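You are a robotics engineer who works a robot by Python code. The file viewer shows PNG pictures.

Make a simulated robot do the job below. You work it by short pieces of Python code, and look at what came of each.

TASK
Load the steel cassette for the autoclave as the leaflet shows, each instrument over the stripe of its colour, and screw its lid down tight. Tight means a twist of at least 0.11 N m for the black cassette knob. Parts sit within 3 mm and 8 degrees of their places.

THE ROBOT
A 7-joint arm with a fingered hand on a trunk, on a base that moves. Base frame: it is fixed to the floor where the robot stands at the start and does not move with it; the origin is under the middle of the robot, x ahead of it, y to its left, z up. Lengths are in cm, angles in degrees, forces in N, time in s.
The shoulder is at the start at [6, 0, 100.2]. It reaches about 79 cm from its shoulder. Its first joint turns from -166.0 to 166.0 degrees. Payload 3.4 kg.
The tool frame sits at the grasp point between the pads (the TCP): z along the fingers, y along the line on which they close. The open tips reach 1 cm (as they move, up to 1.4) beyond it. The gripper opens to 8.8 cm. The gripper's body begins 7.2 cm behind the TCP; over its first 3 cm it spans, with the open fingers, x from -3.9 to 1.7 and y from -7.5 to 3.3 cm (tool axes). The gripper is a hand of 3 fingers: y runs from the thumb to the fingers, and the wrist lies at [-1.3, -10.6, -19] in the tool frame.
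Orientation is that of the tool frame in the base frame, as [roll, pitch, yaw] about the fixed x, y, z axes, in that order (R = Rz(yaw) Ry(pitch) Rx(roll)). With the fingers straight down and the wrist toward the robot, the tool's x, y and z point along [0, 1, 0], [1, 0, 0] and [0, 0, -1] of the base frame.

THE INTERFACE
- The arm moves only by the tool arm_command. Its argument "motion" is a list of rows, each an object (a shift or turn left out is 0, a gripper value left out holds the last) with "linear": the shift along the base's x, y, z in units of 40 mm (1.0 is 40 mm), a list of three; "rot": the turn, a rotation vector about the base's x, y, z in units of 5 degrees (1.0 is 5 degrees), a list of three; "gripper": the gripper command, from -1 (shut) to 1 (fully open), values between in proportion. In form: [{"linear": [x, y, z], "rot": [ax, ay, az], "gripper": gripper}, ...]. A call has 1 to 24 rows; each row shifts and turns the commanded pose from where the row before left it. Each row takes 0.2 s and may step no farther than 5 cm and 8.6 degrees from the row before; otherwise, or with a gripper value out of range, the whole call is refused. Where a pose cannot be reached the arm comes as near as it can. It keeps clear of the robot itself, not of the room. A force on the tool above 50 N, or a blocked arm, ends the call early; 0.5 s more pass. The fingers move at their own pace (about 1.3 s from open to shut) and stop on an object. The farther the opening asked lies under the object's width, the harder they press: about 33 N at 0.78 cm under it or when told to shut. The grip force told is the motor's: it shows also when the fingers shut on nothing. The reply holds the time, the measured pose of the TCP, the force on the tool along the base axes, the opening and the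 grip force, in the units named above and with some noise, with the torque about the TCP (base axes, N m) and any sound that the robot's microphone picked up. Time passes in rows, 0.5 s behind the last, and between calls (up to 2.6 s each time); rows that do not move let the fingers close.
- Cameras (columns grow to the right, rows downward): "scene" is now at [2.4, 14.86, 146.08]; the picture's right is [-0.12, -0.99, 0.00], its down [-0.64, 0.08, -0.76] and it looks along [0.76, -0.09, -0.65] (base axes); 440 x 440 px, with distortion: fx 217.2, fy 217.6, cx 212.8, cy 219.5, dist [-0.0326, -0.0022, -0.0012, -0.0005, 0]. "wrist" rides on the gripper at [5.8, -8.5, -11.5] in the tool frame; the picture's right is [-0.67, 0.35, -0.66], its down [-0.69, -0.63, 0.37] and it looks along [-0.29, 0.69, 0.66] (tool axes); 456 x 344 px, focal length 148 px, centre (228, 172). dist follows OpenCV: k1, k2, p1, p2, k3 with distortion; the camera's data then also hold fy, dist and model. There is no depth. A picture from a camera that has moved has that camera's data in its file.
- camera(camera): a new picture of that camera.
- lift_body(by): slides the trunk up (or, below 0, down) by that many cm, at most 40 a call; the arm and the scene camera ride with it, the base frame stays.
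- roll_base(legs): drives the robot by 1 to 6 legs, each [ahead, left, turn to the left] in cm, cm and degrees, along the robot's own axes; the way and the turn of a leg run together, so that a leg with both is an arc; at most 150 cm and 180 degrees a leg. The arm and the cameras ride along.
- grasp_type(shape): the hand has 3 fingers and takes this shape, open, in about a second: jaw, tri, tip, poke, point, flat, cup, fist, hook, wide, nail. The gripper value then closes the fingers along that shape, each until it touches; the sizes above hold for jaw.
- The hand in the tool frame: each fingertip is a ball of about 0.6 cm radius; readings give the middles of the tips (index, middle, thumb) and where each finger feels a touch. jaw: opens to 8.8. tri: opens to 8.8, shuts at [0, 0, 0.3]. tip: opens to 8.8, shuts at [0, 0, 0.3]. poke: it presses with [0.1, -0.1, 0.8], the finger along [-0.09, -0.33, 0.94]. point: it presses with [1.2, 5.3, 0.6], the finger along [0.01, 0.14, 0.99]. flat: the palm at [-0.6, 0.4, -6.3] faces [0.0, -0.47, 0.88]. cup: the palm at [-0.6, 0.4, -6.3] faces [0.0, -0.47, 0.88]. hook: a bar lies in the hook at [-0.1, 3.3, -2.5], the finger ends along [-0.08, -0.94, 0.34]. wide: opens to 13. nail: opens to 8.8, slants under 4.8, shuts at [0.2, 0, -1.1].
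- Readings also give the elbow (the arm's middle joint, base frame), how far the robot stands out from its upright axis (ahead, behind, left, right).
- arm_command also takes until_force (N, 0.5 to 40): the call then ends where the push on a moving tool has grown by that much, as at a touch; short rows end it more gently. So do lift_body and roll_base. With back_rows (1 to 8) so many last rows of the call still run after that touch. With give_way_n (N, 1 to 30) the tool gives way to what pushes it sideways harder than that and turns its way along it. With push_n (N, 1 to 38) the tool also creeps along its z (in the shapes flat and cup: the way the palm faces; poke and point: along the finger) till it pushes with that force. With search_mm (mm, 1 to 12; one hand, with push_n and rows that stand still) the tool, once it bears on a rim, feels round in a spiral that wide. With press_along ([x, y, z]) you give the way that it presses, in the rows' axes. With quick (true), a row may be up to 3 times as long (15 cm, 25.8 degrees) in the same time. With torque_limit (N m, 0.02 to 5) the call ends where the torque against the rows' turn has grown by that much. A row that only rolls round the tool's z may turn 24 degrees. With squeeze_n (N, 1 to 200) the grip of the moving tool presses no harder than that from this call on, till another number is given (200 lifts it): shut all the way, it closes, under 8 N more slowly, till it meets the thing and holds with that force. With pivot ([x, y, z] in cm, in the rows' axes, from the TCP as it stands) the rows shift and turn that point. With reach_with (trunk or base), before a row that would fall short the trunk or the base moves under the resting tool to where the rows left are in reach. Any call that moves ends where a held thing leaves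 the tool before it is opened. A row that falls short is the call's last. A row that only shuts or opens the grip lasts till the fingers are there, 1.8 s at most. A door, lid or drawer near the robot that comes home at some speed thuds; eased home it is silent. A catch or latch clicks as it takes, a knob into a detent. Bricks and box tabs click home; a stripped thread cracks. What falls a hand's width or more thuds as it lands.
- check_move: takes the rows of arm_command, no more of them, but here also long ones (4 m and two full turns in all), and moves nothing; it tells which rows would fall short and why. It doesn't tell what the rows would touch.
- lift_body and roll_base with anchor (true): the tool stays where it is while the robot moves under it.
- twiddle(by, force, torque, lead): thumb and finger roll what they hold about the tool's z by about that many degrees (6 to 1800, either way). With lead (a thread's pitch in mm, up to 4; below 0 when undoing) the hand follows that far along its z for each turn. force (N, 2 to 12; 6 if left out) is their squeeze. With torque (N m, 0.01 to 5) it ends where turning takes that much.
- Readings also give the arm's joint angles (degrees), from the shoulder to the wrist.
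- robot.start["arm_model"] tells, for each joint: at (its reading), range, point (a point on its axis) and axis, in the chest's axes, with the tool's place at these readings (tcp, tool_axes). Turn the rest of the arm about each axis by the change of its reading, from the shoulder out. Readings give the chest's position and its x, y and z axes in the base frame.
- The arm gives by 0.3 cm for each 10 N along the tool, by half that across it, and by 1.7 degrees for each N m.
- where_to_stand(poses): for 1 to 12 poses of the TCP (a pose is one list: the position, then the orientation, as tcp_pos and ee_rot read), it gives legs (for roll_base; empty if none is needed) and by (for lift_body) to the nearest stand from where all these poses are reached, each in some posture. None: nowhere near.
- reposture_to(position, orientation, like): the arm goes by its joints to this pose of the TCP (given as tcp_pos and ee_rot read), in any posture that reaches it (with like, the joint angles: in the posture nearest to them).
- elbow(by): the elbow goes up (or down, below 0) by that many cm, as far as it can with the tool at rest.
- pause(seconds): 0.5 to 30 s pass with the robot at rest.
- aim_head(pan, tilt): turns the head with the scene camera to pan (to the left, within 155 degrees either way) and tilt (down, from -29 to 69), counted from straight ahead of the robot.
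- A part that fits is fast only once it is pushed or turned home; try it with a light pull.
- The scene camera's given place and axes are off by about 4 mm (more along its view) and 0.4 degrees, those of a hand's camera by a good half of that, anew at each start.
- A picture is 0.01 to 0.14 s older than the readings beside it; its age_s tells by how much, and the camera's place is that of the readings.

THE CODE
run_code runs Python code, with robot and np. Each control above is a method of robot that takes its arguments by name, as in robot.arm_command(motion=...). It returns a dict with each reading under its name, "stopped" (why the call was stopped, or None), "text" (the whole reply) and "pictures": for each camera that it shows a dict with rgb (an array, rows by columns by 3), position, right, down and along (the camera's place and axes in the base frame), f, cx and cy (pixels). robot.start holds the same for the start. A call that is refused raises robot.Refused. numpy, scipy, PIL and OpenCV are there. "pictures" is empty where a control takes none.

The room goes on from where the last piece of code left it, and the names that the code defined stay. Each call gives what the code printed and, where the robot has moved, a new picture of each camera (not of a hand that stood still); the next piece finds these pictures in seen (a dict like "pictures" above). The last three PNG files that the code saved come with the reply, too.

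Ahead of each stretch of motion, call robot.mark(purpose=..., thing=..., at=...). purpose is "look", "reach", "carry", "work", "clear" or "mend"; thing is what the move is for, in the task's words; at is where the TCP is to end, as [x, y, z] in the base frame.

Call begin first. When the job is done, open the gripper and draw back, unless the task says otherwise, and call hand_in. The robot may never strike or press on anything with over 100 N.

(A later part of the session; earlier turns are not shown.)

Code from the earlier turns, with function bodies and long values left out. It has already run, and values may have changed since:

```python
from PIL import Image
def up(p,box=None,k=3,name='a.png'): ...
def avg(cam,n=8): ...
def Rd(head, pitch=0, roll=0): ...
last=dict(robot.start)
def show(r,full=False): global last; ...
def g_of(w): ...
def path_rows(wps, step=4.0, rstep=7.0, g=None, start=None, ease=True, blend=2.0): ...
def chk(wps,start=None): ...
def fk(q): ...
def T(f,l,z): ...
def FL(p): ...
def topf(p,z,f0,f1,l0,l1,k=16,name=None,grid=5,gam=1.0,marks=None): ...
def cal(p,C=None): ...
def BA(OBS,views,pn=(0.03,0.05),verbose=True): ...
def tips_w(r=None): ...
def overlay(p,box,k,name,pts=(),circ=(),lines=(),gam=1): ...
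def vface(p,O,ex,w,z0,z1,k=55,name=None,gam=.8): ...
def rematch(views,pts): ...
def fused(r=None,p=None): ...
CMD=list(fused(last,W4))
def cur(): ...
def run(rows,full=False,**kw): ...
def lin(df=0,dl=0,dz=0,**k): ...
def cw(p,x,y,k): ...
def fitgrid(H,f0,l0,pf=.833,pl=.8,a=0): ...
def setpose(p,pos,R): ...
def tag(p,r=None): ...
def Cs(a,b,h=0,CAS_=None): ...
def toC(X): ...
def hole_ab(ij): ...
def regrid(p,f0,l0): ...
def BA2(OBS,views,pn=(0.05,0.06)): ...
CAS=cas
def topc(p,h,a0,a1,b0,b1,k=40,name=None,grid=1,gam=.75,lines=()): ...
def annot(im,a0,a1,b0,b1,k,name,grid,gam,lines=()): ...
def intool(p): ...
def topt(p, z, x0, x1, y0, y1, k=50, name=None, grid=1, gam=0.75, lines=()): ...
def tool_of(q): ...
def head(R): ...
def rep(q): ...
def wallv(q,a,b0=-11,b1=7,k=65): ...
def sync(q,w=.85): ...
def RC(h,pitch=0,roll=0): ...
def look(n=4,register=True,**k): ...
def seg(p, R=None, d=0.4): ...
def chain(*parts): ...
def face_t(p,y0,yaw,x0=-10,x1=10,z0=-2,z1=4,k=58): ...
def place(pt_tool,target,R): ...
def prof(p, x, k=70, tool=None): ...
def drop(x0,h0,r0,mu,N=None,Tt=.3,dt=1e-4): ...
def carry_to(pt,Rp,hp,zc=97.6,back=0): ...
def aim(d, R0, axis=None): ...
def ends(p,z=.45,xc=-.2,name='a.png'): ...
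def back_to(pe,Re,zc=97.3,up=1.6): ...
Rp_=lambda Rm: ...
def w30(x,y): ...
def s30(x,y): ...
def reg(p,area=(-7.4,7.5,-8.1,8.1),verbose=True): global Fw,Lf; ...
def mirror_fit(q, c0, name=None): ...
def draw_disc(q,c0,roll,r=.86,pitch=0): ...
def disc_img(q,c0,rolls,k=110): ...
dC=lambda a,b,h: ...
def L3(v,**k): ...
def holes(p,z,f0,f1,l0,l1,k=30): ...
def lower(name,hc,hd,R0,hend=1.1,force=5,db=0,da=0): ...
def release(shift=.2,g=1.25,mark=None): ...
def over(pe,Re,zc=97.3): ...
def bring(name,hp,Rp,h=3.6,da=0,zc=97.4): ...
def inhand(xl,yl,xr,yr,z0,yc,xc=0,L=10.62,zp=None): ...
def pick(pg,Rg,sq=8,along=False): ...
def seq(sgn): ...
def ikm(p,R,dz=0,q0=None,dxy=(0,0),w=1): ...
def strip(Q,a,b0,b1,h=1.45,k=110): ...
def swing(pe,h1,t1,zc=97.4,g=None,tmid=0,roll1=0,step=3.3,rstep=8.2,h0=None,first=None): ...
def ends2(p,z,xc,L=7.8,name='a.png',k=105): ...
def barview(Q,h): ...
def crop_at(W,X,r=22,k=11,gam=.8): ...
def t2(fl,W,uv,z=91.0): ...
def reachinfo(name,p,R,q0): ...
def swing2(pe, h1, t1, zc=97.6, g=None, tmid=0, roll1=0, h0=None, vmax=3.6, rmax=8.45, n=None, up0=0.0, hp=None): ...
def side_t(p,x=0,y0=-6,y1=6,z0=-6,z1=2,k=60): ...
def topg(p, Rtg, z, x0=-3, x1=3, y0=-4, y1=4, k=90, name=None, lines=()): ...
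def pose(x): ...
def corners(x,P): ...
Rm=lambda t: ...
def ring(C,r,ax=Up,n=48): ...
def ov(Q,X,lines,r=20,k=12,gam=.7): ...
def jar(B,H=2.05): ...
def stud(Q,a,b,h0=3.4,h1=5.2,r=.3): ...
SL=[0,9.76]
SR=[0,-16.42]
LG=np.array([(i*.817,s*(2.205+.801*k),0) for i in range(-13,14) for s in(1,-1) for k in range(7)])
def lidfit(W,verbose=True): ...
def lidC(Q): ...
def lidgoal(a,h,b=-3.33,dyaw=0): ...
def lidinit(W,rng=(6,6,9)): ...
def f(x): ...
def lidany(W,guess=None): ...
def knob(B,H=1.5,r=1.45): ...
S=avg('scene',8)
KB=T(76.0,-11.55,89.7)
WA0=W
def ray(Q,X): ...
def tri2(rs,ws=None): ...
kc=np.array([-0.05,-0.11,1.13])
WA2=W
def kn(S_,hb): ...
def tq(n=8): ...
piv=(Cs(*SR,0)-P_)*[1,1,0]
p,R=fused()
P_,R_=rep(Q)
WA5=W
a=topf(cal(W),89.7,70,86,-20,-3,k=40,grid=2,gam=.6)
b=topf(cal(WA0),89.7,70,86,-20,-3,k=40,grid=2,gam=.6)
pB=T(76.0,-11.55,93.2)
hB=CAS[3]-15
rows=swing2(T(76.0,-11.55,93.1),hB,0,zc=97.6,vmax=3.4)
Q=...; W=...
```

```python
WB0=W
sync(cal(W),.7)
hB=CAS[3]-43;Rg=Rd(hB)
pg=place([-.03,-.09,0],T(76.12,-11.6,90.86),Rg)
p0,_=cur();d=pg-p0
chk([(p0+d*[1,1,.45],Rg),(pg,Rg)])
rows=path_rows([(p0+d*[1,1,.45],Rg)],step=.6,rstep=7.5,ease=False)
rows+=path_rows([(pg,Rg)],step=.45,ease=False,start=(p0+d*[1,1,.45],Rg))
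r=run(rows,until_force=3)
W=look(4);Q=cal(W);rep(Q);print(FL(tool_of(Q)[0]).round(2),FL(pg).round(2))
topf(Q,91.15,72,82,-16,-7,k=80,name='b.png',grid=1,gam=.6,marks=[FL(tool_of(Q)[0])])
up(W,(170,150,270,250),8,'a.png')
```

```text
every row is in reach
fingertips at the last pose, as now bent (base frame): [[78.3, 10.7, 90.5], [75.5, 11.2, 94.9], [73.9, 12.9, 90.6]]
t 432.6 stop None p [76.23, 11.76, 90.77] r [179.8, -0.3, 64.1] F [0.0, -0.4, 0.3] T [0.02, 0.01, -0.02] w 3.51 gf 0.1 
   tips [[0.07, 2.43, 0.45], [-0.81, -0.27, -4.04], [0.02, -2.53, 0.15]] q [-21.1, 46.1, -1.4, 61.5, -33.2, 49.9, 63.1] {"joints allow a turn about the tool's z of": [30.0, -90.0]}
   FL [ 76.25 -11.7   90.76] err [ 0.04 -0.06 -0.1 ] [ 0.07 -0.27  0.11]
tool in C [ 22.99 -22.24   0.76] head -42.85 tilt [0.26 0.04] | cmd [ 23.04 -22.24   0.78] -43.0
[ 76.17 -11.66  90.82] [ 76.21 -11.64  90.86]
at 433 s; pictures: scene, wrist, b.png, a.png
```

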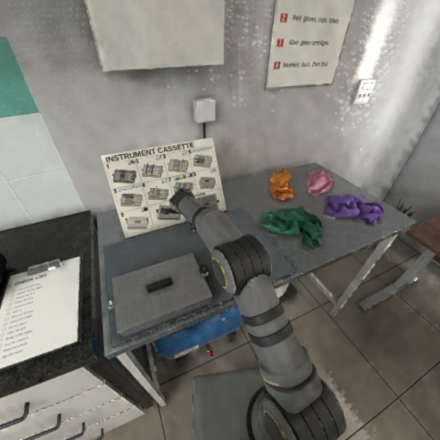

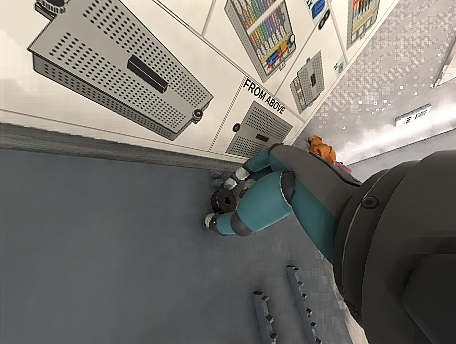

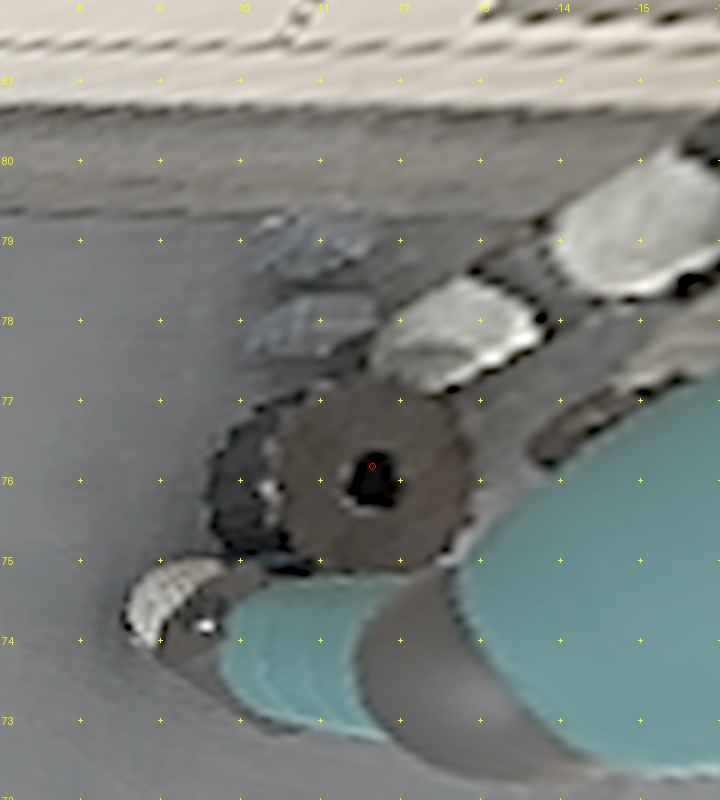

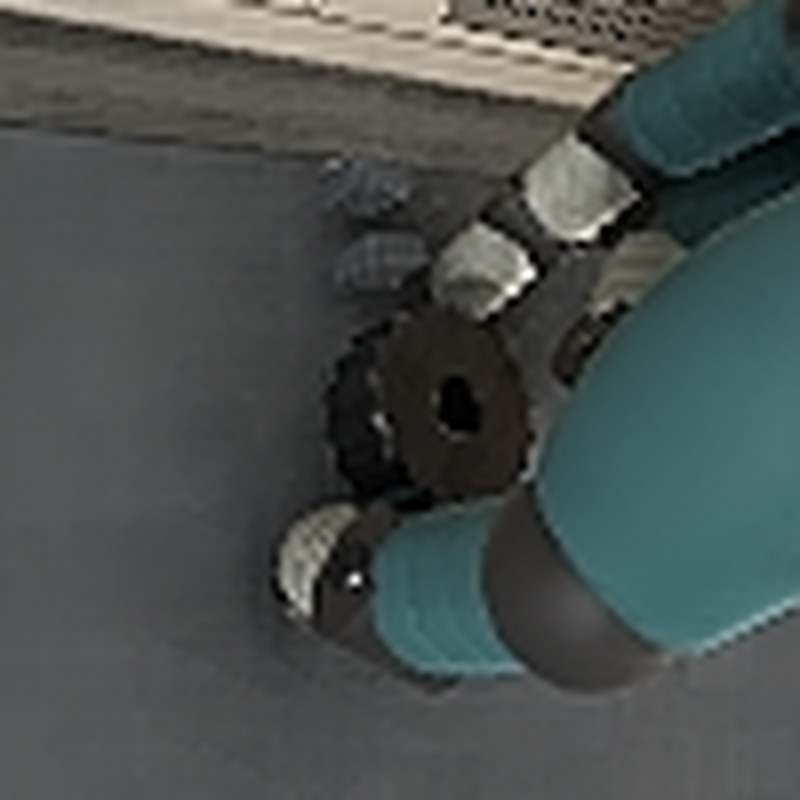

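```python
r=run([dict(gripper=-1)],squeeze_n=7)
W=look(4);Q=cal(W);P_,R_=rep(Q);print(FL(tool_of(Q)[0]).round(2))
kb=P_+R_.apply(kc)
Image.fromarray(ov(Q,kb+[0,0,.7],[ring(kb+[0,0,1.46],1.3),ring(kb+[0,0,1.46],.33),ring(kb+[0,0,.46],1.3)],r=32,k=13,gam=.7)).save('b.png')
pe=place(kc,Cs(*SL,5.15+.75),RC(0))
rows=swing2(pe,CAS[3],0,zc=97.9,vmax=3.2)
for s in swing2.S: print(toC(s[0]).round(1),round(head(s[1])-CAS[3]),end=' ')
```

```text
t 433.9 stop None p [76.23, 11.75, 90.78] r [179.8, -0.3, 64.1] F [0.6, -0.1, 1.6] T [-0.05, 0.0, -0.02] w 2.01 gf 6.5 
   tips [[0.11, 1.48, 0.3], [-0.79, -0.28, -4.33], [-0.04, -1.98, 0.3]] q [-21.1, 46.0, -1.4, 61.5, -33.2, 49.9, 63.1] {'mean force': [0.22, 0.04, 0.09], 'touch': [[0.05, 1.08, 0.39], None, [0.09, -1.51, 0.24]], "joints allow a turn about the tool's z of": [30.0, -90.0]}
   FL [ 76.26 -11.7   90.82] err [ 0.04 -0.05 -0.02] [ 0.07 -0.32  0.11]
tool in C [ 23.   -22.24   0.79] head -42.85 tilt [0.29 0.04] | cmd [ 23.05 -22.25   0.77] -43.0
[ 76.18 -11.66  90.85]
17 rows every row is in reach max rot 5.17
[ 23.  -22.2   0.8] -43 [ 23.  -22.2   1.8] -43 [ 23.  -22.2   3.3] -42 [ 22.9 -22.1   5.2] -40 [ 22.1 -20.9   7.3] -37 [ 20.4 -18.6   7.8] -33 [ 18.6 -16.1   7.8] -31 [ 16.9 -13.6   7.8] -28 [ 15.1 -11.2   7.8] -26 [13.4 -8.7  7.8] -23 [11.6 -6.3  7.8] -21 [ 9.9 -3.8  7.8] -19 [ 8.1 -1.4  7.8] -16 [6.4 1.1 7.8] -14 [4.6 3.5 7.8] -12 [2.8 6.  7.8] -9 [1.1 8.5 7.8] -5 [0.1 9.8 7. ] 0
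at 434 s; pictures: scene, wrist, b.png
```

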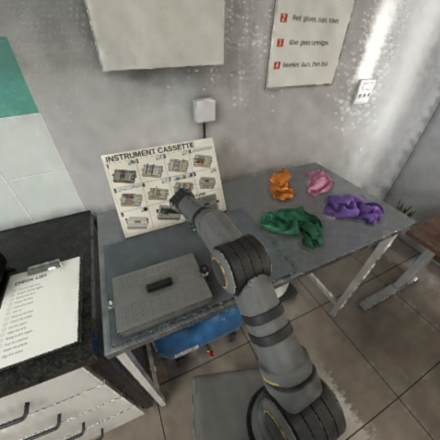

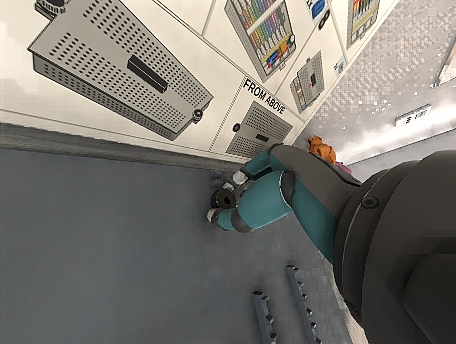

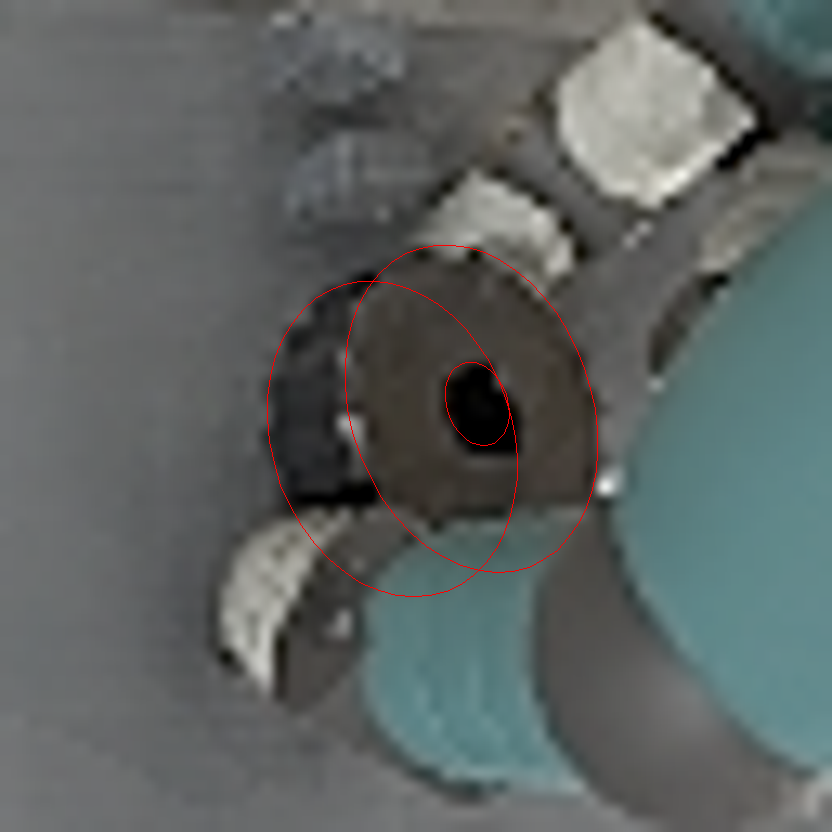

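```python
WB1=W
robot.mark(purpose='carry',thing='second black cassette knob',at=[float(x) for x in place(kc,Cs(*SL,3.96),RC(0))])
r=run(rows)
W=look(4);up(W,None,2.4,'a.png')
Q=cal(W);P_,R_=rep(Q)
kb=P_+R_.apply(kc);print('knob bottom in C',toC(kb).round(2))
Image.fromarray(ov(Q,Cs(*SL,5.6),stud(Q,*SL,3.68,5.15,.33)+[ring(kb+[0,0,1.46],1.3),ring(kb+[0,0,1.46],.33),ring(kb+[0,0,.46],1.3)],r=32,k=13,gam=.7)).save('b.png')
```

```text
t 438.6 stop None p [44.69, 35.58, 97.04] r [-180.0, 0.0, 107.1] F [-0.6, -0.4, 0.1] T [-0.01, -0.02, 0.0] w 2.15 gf 6.9 
   tips [[0.14, 1.53, 0.2], [-0.8, -0.24, -4.9], [-0.04, -1.98, 0.3]] q [-48.4, 11.8, 16.2, 101.7, -41.5, 47.2, 70.0] {'touch': [[0.02, 1.11, 0.25], None, [0.1, -1.48, 0.23]], "joints allow a turn about the tool's z of": [90.0, -160.0]}
   FL [53.3  20.64 97.11] err [-0.25  0.07  0.02] [-0.01 -0.02  0.17]
tool in C [-0.07  9.87  7.04] head 0.21 tilt [ 0.07 -0.02] | cmd [0.05 9.83 7.04] -0.0
knob bottom in C [-0.18  9.82  5.91]
at 439 s; pictures: scene, wrist, a.png, b.png
```

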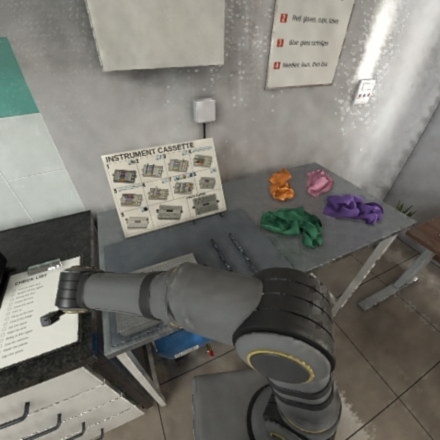

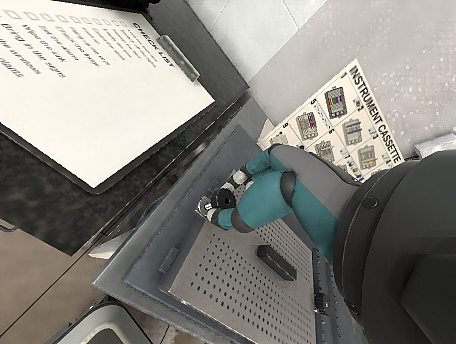

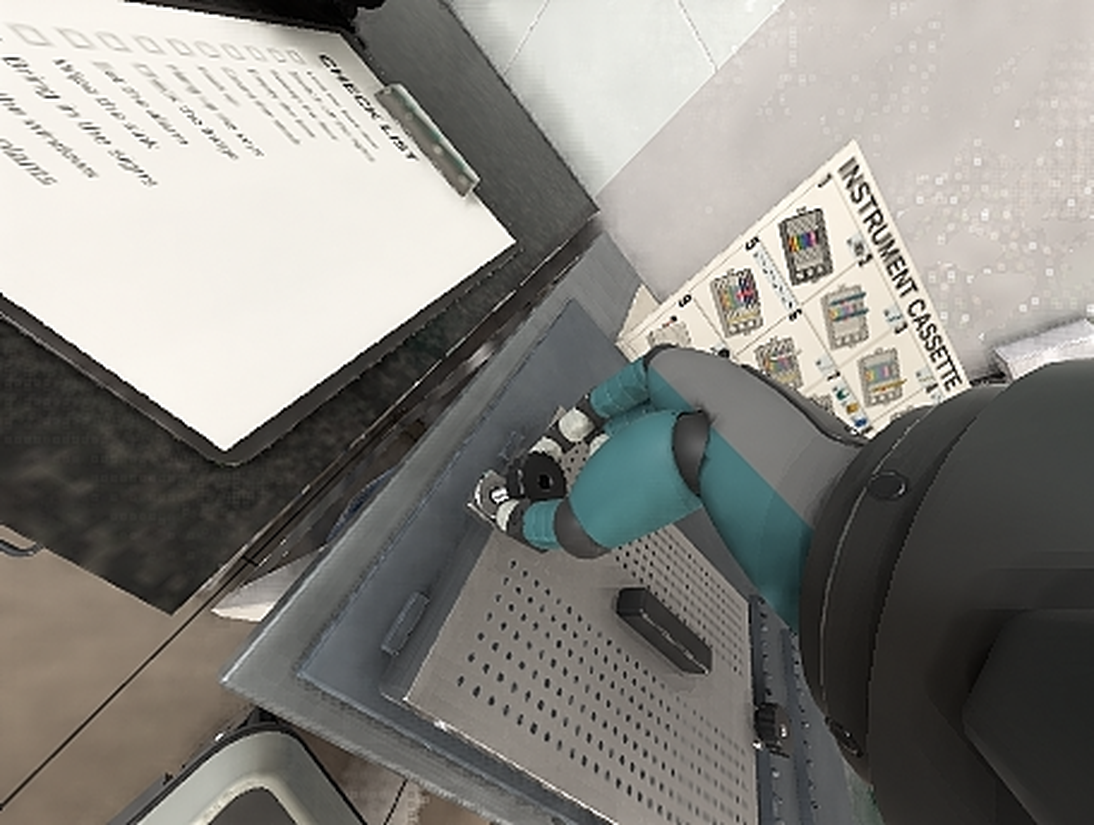

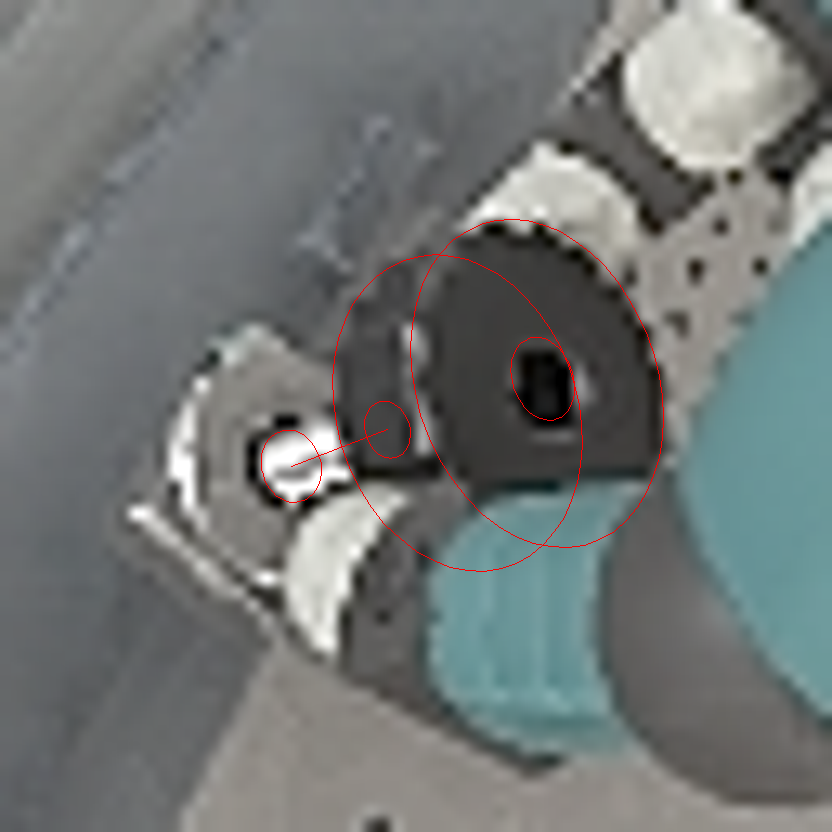

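```python
kc=np.array([-0.09,-0.15,1.13])
r=run([L3(dC(.12,-.0,-.3)),L3([0,0,-.25])],until_force=2.0)
W=look(4)
Q=cal(W);P_,R_=rep(Q)
kb=P_+R_.apply(kc);print('knob bottom in C',toC(kb).round(2))
Image.fromarray(ov(Q,Cs(*SL,5.6),stud(Q,*SL,3.68,5.15,.33)+[ring(kb+[0,0,1.46],1.3),ring(kb+[0,0,1.46],.33),ring(kb+[0,0,.46],1.3)],r=32,k=13,gam=.7)).save('b.png')
```

```text
t 439.4 stop None p [44.9, 35.88, 96.6] r [-180.0, 0.0, 107.1] F [0.5, 0.7, 0.2] T [0.01, 0.0, 0.03] w 2.24 gf 7.1 
   tips [[0.14, 1.53, 0.2], [-0.8, -0.24, -4.9], [0.19, -1.88, 0.21]] q [-48.5, 12.5, 16.0, 101.8, -42.0, 46.5, 70.6] {'touch': [[0.05, 1.16, 0.31], None, [0.24, -1.33, 0.28]], "joints allow a turn about the tool's z of": [90.0, -160.0]}
   FL [53.53 20.8  96.63] err [-0.07  0.21  0.08] [0.05 0.02 0.18]
tool in C [ 0.11 10.01  6.57] head 0.22 tilt [-0.01  0.04] | cmd [0.15 9.88 6.51] -0.0
knob bottom in C [-0.04  9.92  5.44]
at 439 s; pictures: scene, wrist, b.png
```

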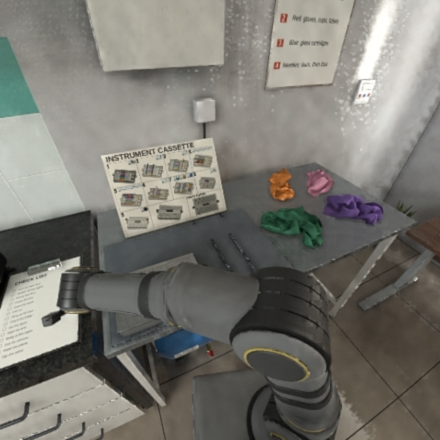

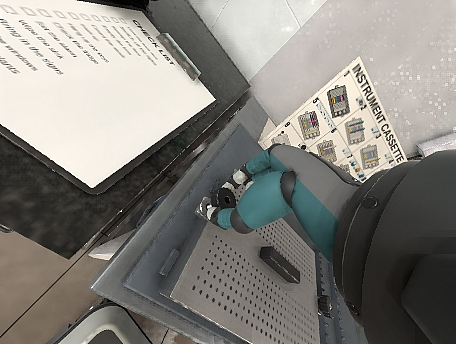

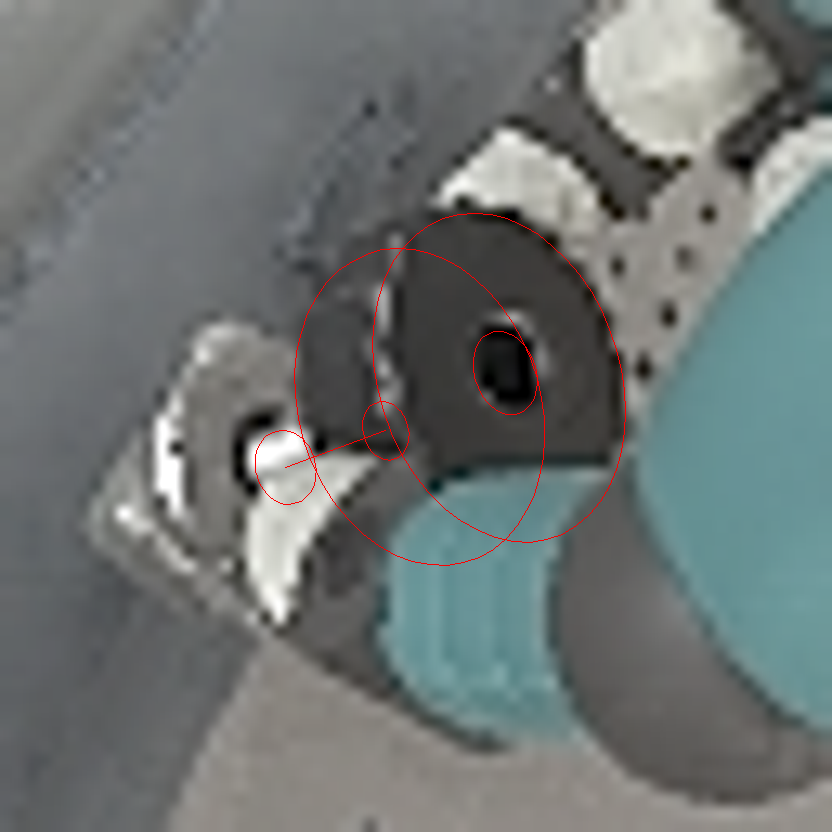

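```python
kc=np.array([-0.05,-0.11,1.13])
rows=[L3(dC(0,-.15,-.1)),L3([0,0,-.12])]+[L3([0,0,-.16])]*10
r=run(rows,until_force=2.0,full=True)
W=look(4)
Q=cal(W);P_,R_=rep(Q)
kb=P_+R_.apply(kc);print('knob bottom in C',toC(kb).round(2))
Image.fromarray(ov(Q,Cs(*SL,5.0),stud(Q,*SL,3.68,5.15,.33)+[ring(kb+[0,0,1.46],1.3),ring(kb+[0,0,1.46],.33),ring(kb+[0,0,.46],1.3)],r=32,k=13,gam=.7)).save('b.png')
```

```text
t: 441.7
tcp_pos: [44.93, 35.63, 95.83]
ee_rot: [-180.0, 0.0, 107.1]
wrist_force: [-1.3, 1.1, -0.9]
torque: [-0.03, 0.06, -0.01]
width: 2.16
gripper_force: 7.2
shape: tip
fingertips: [[0.12, 1.5, 0.37], [-0.8, -0.24, -4.9], [0.16, -1.94, 0.21]]
touch: [[0.01, 1.18, 0.43], -, [0.1, -1.35, 0.23]]
joint angles: [-48.5, 13.1, 15.6, 102.9, -43.1, 45.2, 71.8]
elbow: [22.75, 4.4, 124.95]
joints allow a turn about the tool's z of: [90.0, -30.0]
trunk travel left (down, up): [-47.6, 11.4]
robot x, y, heading: [11.8, -3.1, 0.0]
stands out: [37.4, 26.6, 43.1, 26.6]
chest position: [11.35, -2.8, 100.32]
chest axes: [[1.0, 0.0, 0.0007], [0.0, 1.0, -0.0012], [-0.0007, 0.0012, 1.0]]
head pan, tilt: [-6.7, 40.4]
stopped in row 9: the force on the tool changed by as much as was asked; the commanded pose now lies on the row's line, as far along as the tool got
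   FL [53.56 20.55 95.75] err [-0.02  0.06  1.  ] [-0.03  0.04  0.14]
tool in C [0.15 9.78 5.67] head 0.18 tilt [ 0.   -0.04] | cmd [0.13 9.79 5.69] -0.0
knob bottom in C [0.04 9.73 4.54]
at 442 s; pictures: scene, wrist, b.png
```

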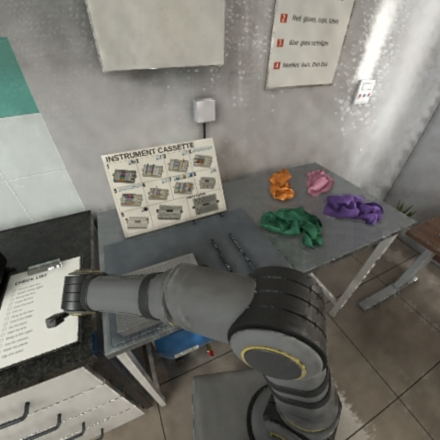

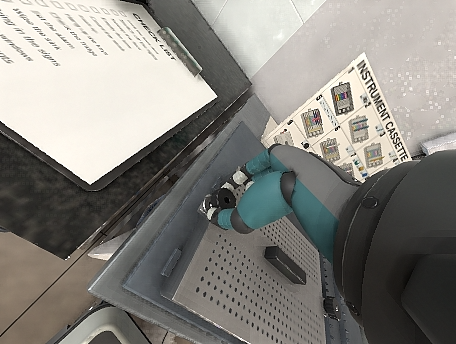

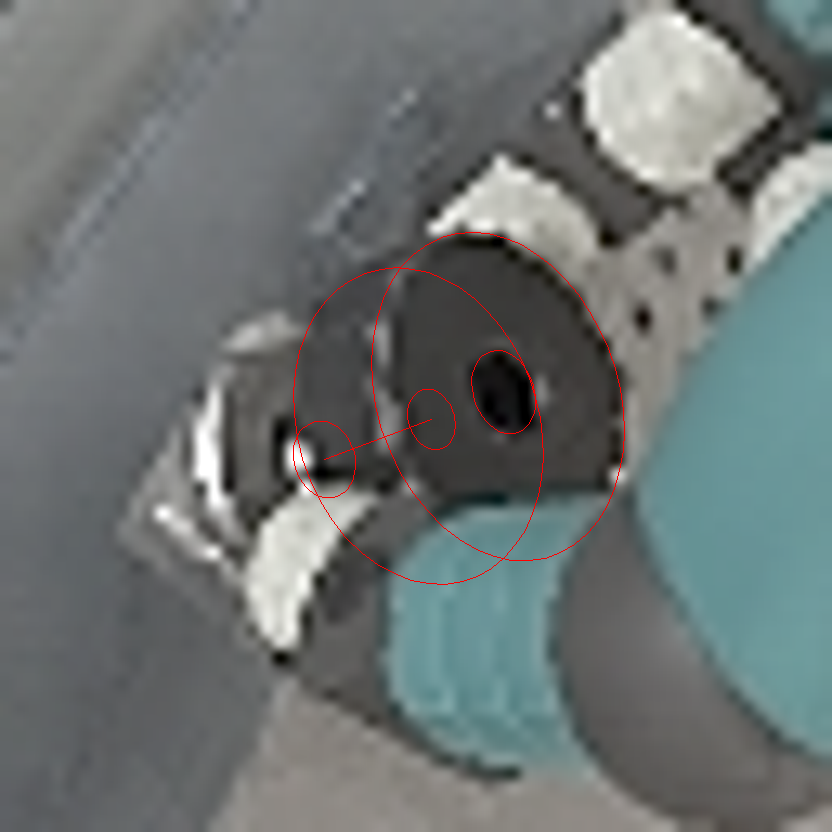

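```python
rows=[L3(dC(-.05,.08,-.12))]+[L3([0,0,-.13])]*6
r=run(rows,until_force=2.5,full=True)
W=look(4)
Q=cal(W);P_,R_=rep(Q)
kb=P_+R_.apply(kc);print('knob bottom in C',toC(kb).round(2))
Image.fromarray(ov(Q,Cs(*SL,5.0),stud(Q,*SL,3.68,5.15,.33)+[ring(kb+[0,0,1.46],1.3),ring(kb+[0,0,1.46],.33),ring(kb+[0,0,.46],1.3)],r=32,k=13,gam=.7)).save('b.png')
```

```text
t: 443.5
tcp_pos: [44.99, 35.85, 95.14]
ee_rot: [179.9, 0.0, 107.1]
wrist_force: [-1.8, 1.0, 0.2]
torque: [0.01, -0.03, 0.0]
width: 2.12
gripper_force: 6.8
shape: tip
fingertips: [[0.12, 1.5, 0.37], [-0.8, -0.24, -4.9], [0.16, -1.94, 0.21]]
touch: [[0.01, 1.24, 0.42], -, [0.08, -1.41, 0.15]]
joint angles: [-48.7, 13.4, 15.5, 103.4, -43.9, 44.5, 72.8]
elbow: [22.84, 4.69, 124.88]
joints allow a turn about the tool's z of: [90.0, -30.0]
trunk travel left (down, up): [-47.6, 11.4]
robot x, y, heading: [11.8, -3.1, 0.0]
stands out: [37.4, 26.6, 43.1, 26.6]
chest position: [11.36, -2.79, 100.32]
chest axes: [[1.0, 0.0, 0.0007], [0.0, 1.0, -0.0013], [-0.0007, 0.0013, 1.0]]
head pan, tilt: [-6.7, 40.4]
stopped in row 6: the force on the tool changed by as much as was asked; the commanded pose now lies on the row's line, as far along as the tool got
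   FL [53.63 20.7  95.19] err [0.11 0.06 0.34] [ 0.03 -0.09  0.18]
tool in C [0.14 9.88 5.05] head 0.18 tilt [0.12 0.03] | cmd [0.19 9.94 5.13] -0.0
knob bottom in C [0.03 9.83 3.92]
at 443 s; pictures: scene, wrist, b.png
```

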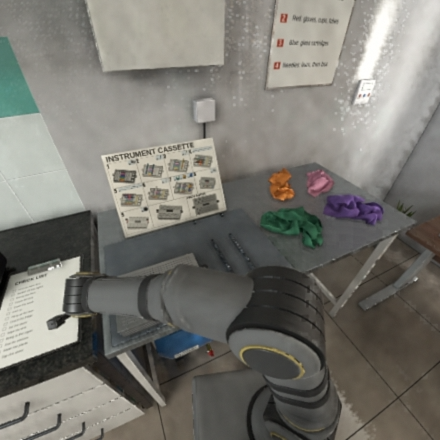

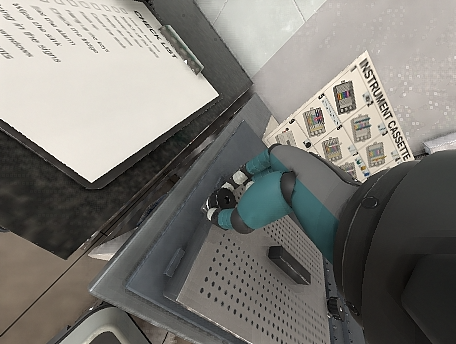

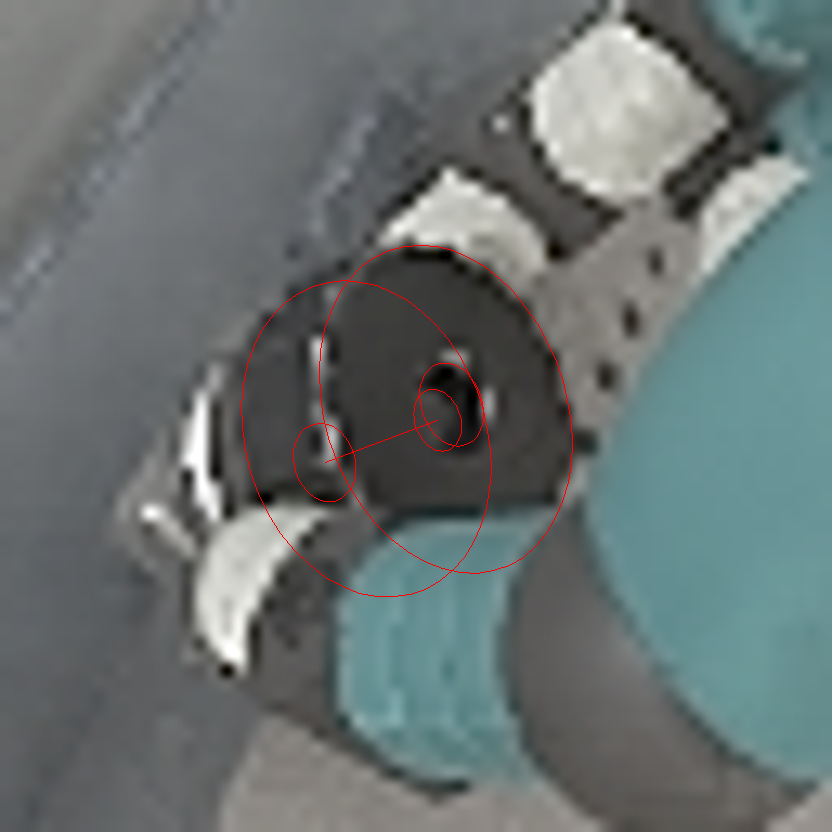

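```python
robot.mark(purpose='work',thing='second black cassette knob',at=[float(x) for x in Cs(.14,9.86,4.75)])
WB2=W
r=show(robot.twiddle(by=1050,force=8,torque=0.16,lead=1.0),True)
p,R=fused();CMD[0]=p;CMD[1]=R
W=look(4)
Q=cal(W);P_,R_=rep(Q)
Image.fromarray(ov(Q,Cs(*SL,5.0),kn(SL,3.6),r=32,k=13,gam=.7)).save('b.png')
```

```text
t: 531.5
tcp_pos: [45.46, 35.01, 94.88]
ee_rot: [178.9, 0.1, 26.7]
wrist_force: [-0.7, -0.4, -0.2]
mean force: [0.38, -0.25, -0.12]
torque: [0.01, -0.02, -0.03]
width: 5.29
gripper_force: 0.1
shape: tip
fingertips: [[0.04, 3.09, 0.35], [-0.72, -0.29, -3.98], [-0.04, -3.17, 0.22]]
joint angles: [-63.0, 44.7, 3.6, 56.7, -31.9, 103.2, 128.7]
elbow: [26.81, 15.58, 116.65]
trunk travel left (down, up): [-47.6, 11.4]
robot x, y, heading: [11.8, -3.1, 0.0]
stands out: [37.1, 26.6, 52.8, 26.6]
chest position: [11.38, -2.79, 100.32]
chest axes: [[1.0, 0.0, 0.0005], [0.0, 1.0, -0.0014], [-0.0005, 0.0014, 1.0]]
head pan, tilt: [-6.7, 40.4]
fingers rolled: 996.0
strokes: 26
stopped: the twist at the wrist rose to the torque asked for
tool in C [0.32 9.07 4.77] head -80.14 tilt [ 0.1  -1.16] | cmd [0.42 9.01 4.82] -80.18
at 532 s; pictures: scene, wrist, b.png
```

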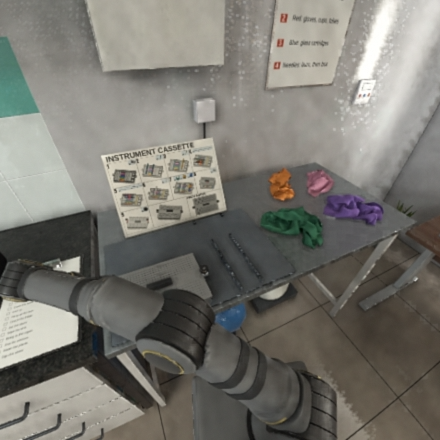

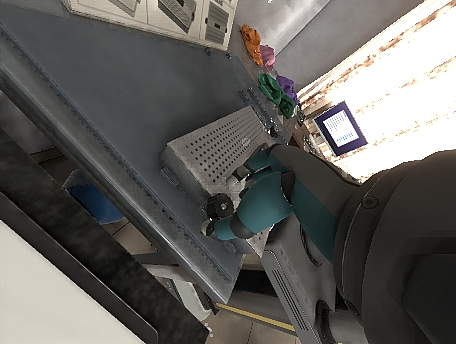

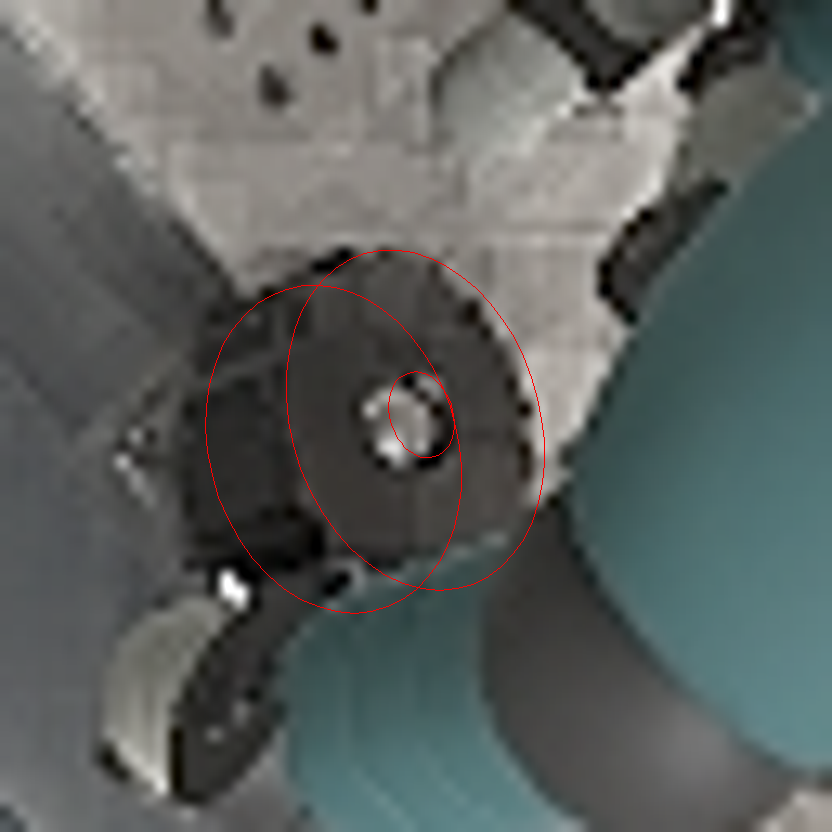

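```python
WB3=W
S2=avg('scene',8)
a=np.array(Image.fromarray(S['rgb']).crop((0,190,240,400)).resize((840,735),Image.LANCZOS));b=np.array(Image.fromarray(S2['rgb']).crop((0,190,240,400)).resize((840,735),Image.LANCZOS))
Image.fromarray(np.hstack([a,b])).save('a.png')
up(W,None,2.6,'b.png')
topc(cal(W),3.68,-11,11,-18,13,k=32,name='c.png',grid=2)
q=np.array(last['joint angles']);_,_,pts=fk(q);print([toC(np.array(x)+last['chest position']).round(1) for x in pts])
```

```text
[array([-37.4, -19. ,  -5.1]), array([-37.4, -19. ,  10.3]), array([-33.6, -15. ,  15.8]), array([-23.1,  -3.9,  26.4]), array([-16.2,   3.9,  27.8]), array([-2.7, 19.5, 23.6]), array([-1.9, 15.3, 18.1])]
at 532 s; pictures: a.png, b.png, c.png
```

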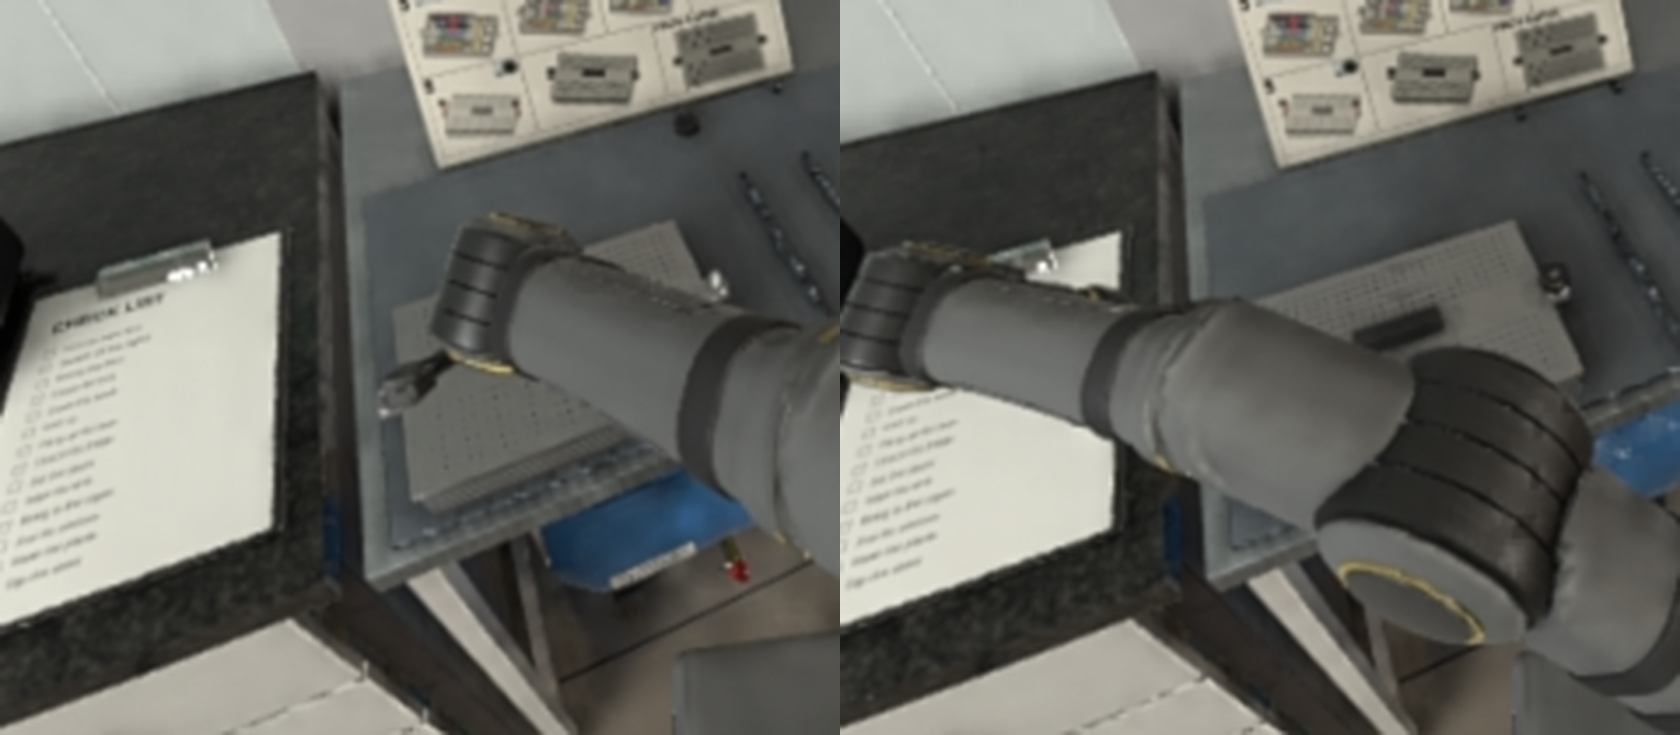

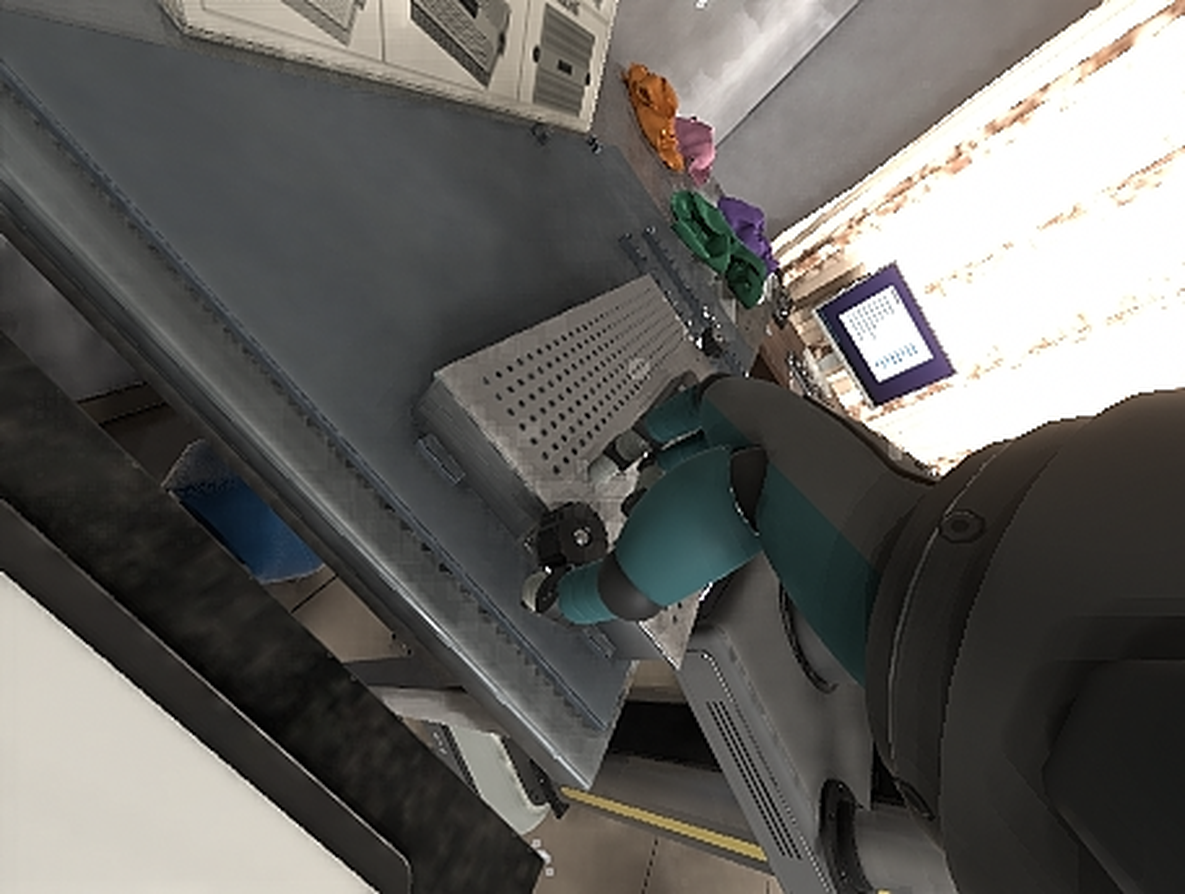

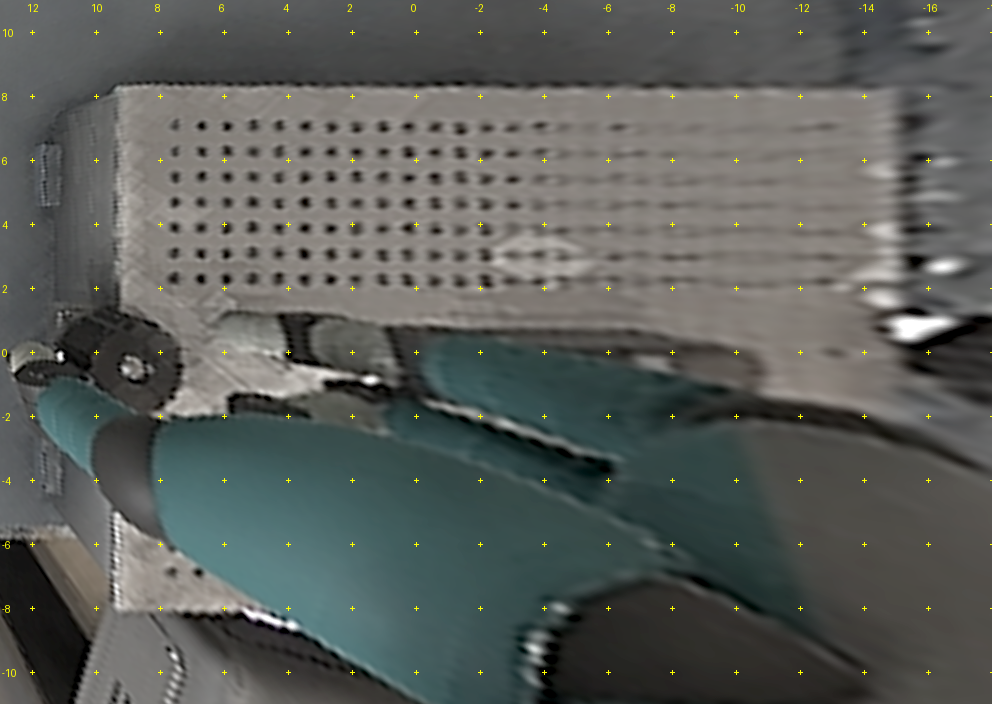

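```python
robot.mark(purpose='mend',thing='second black cassette knob',at=[float(x) for x in Cs(.17,9.8,4.8)])
kc2=np.array([-0.02,-0.17,0])
sync(cal(W),.5)
p0,R0=cur()
Rm=RC(-68);Rg=RC(-2)
C0=Cs(0.0,9.79,0)
p1=place(kc2,C0+[0,0,5.35],Rm);p2=place(kc2,C0+[0,0,5.35],RC(-16));p3=place(kc2,C0+[0,0,4.78],Rg)
chk([(p1,Rm),(p2,RC(-16)),(p3,Rg)])
rows=[L3([0,0,.35])]
st=(p0+[0,0,.35],R0)
for p,R in((p1,Rm),(p2,RC(-16)),(p3,Rg)):
    rows+=path_rows([(p,R)],step=.5,rstep=7.5,ease=False,start=st);st=(p,R)
rows[4]['gripper']=g_of(3.7)
print(len(rows))
r=run(rows)
W=look(4)
Q=cal(W);P_,R_=rep(Q)
Image.fromarray(ov(Q,Cs(*SL,5.0),kn(SL,3.6),r=32,k=13,gam=.7)).save('b.png')
topc(Q,5.06,-4,4,5.76,13.76,k=90,name='c.png',grid=1)
```

```text
every row is in reach
fingertips at the last pose, as now bent (base frame): [[48.1, 36.5, 94.4], [45.0, 34.9, 98.8], [42.0, 34.8, 94.6]]
12
t 534.4 stop None p [45.06, 35.64, 94.82] r [-179.8, 0.2, 104.9] F [0.5, -0.9, 0.9] T [0.04, 0.0, 0.01] w 3.85 gf 0.1 
   tips [[-0.04, 2.46, 0.32], [-0.72, -0.29, -3.98], [-0.01, -2.55, 0.34]] q [-52.2, 14.2, 11.8, 102.6, -43.4, 45.6, 74.2] {"joints allow a turn about the tool's z of": [90.0, -30.0]}
   FL [53.71 20.49 94.88] err [ 0.1  -0.07  0.04] [-0.21  0.21  0.03]
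tool in C [0.31 9.74 4.83] head -1.92 tilt [-0.19 -0.18] | cmd [0.2  9.79 4.79] -2.0
at 534 s; pictures: scene, wrist, b.png, c.png
```

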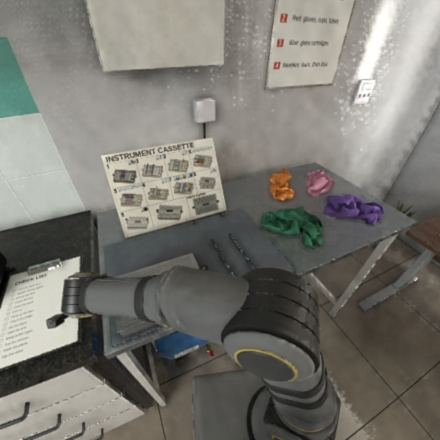

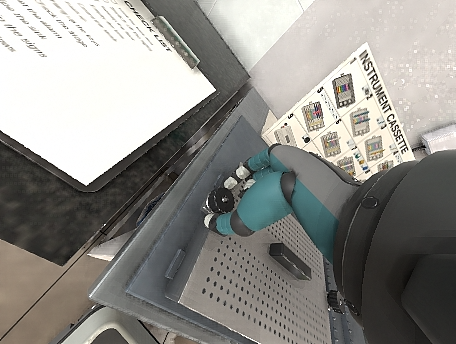

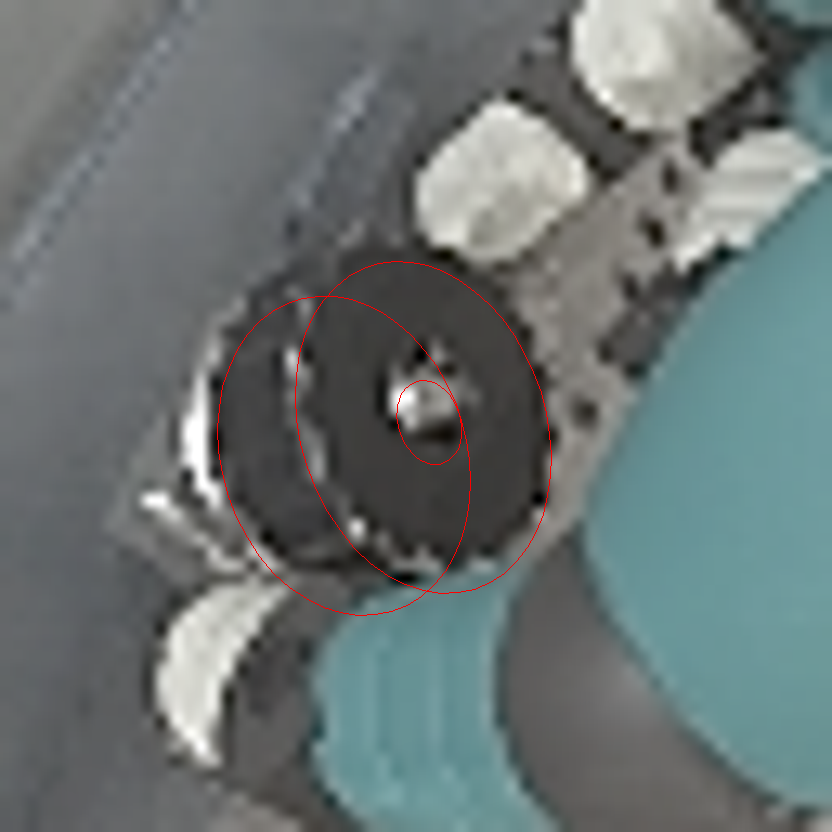

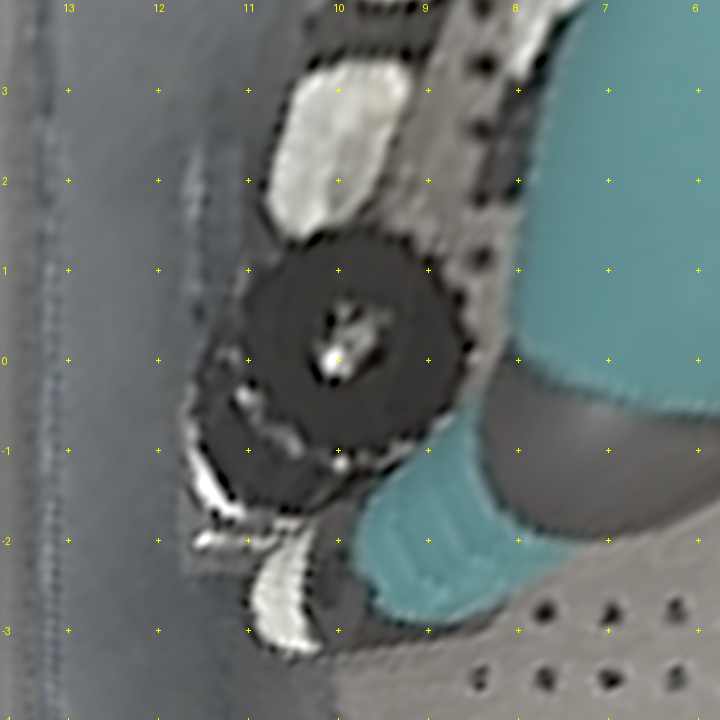

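```python
WB4=W
ims=[np.array(topc(cal(w),3.68,-10,10,2,14,k=42,grid=1)) for w in (WB2,WB4,WB3)]
Image.fromarray(np.hstack(ims)).save('a.png')
ims=[np.array(topc(cal(w),3.68,-10,10,-19,-7,k=42,grid=1)) for w in (WA2,WA5)]
Image.fromarray(np.hstack(ims)).save('b.png')
print(LG if 'LG' in globals() and np.size(LG)<40 else np.shape(LG))
```

```text
(378, 3)
at 534 s; pictures: a.png, b.png
```

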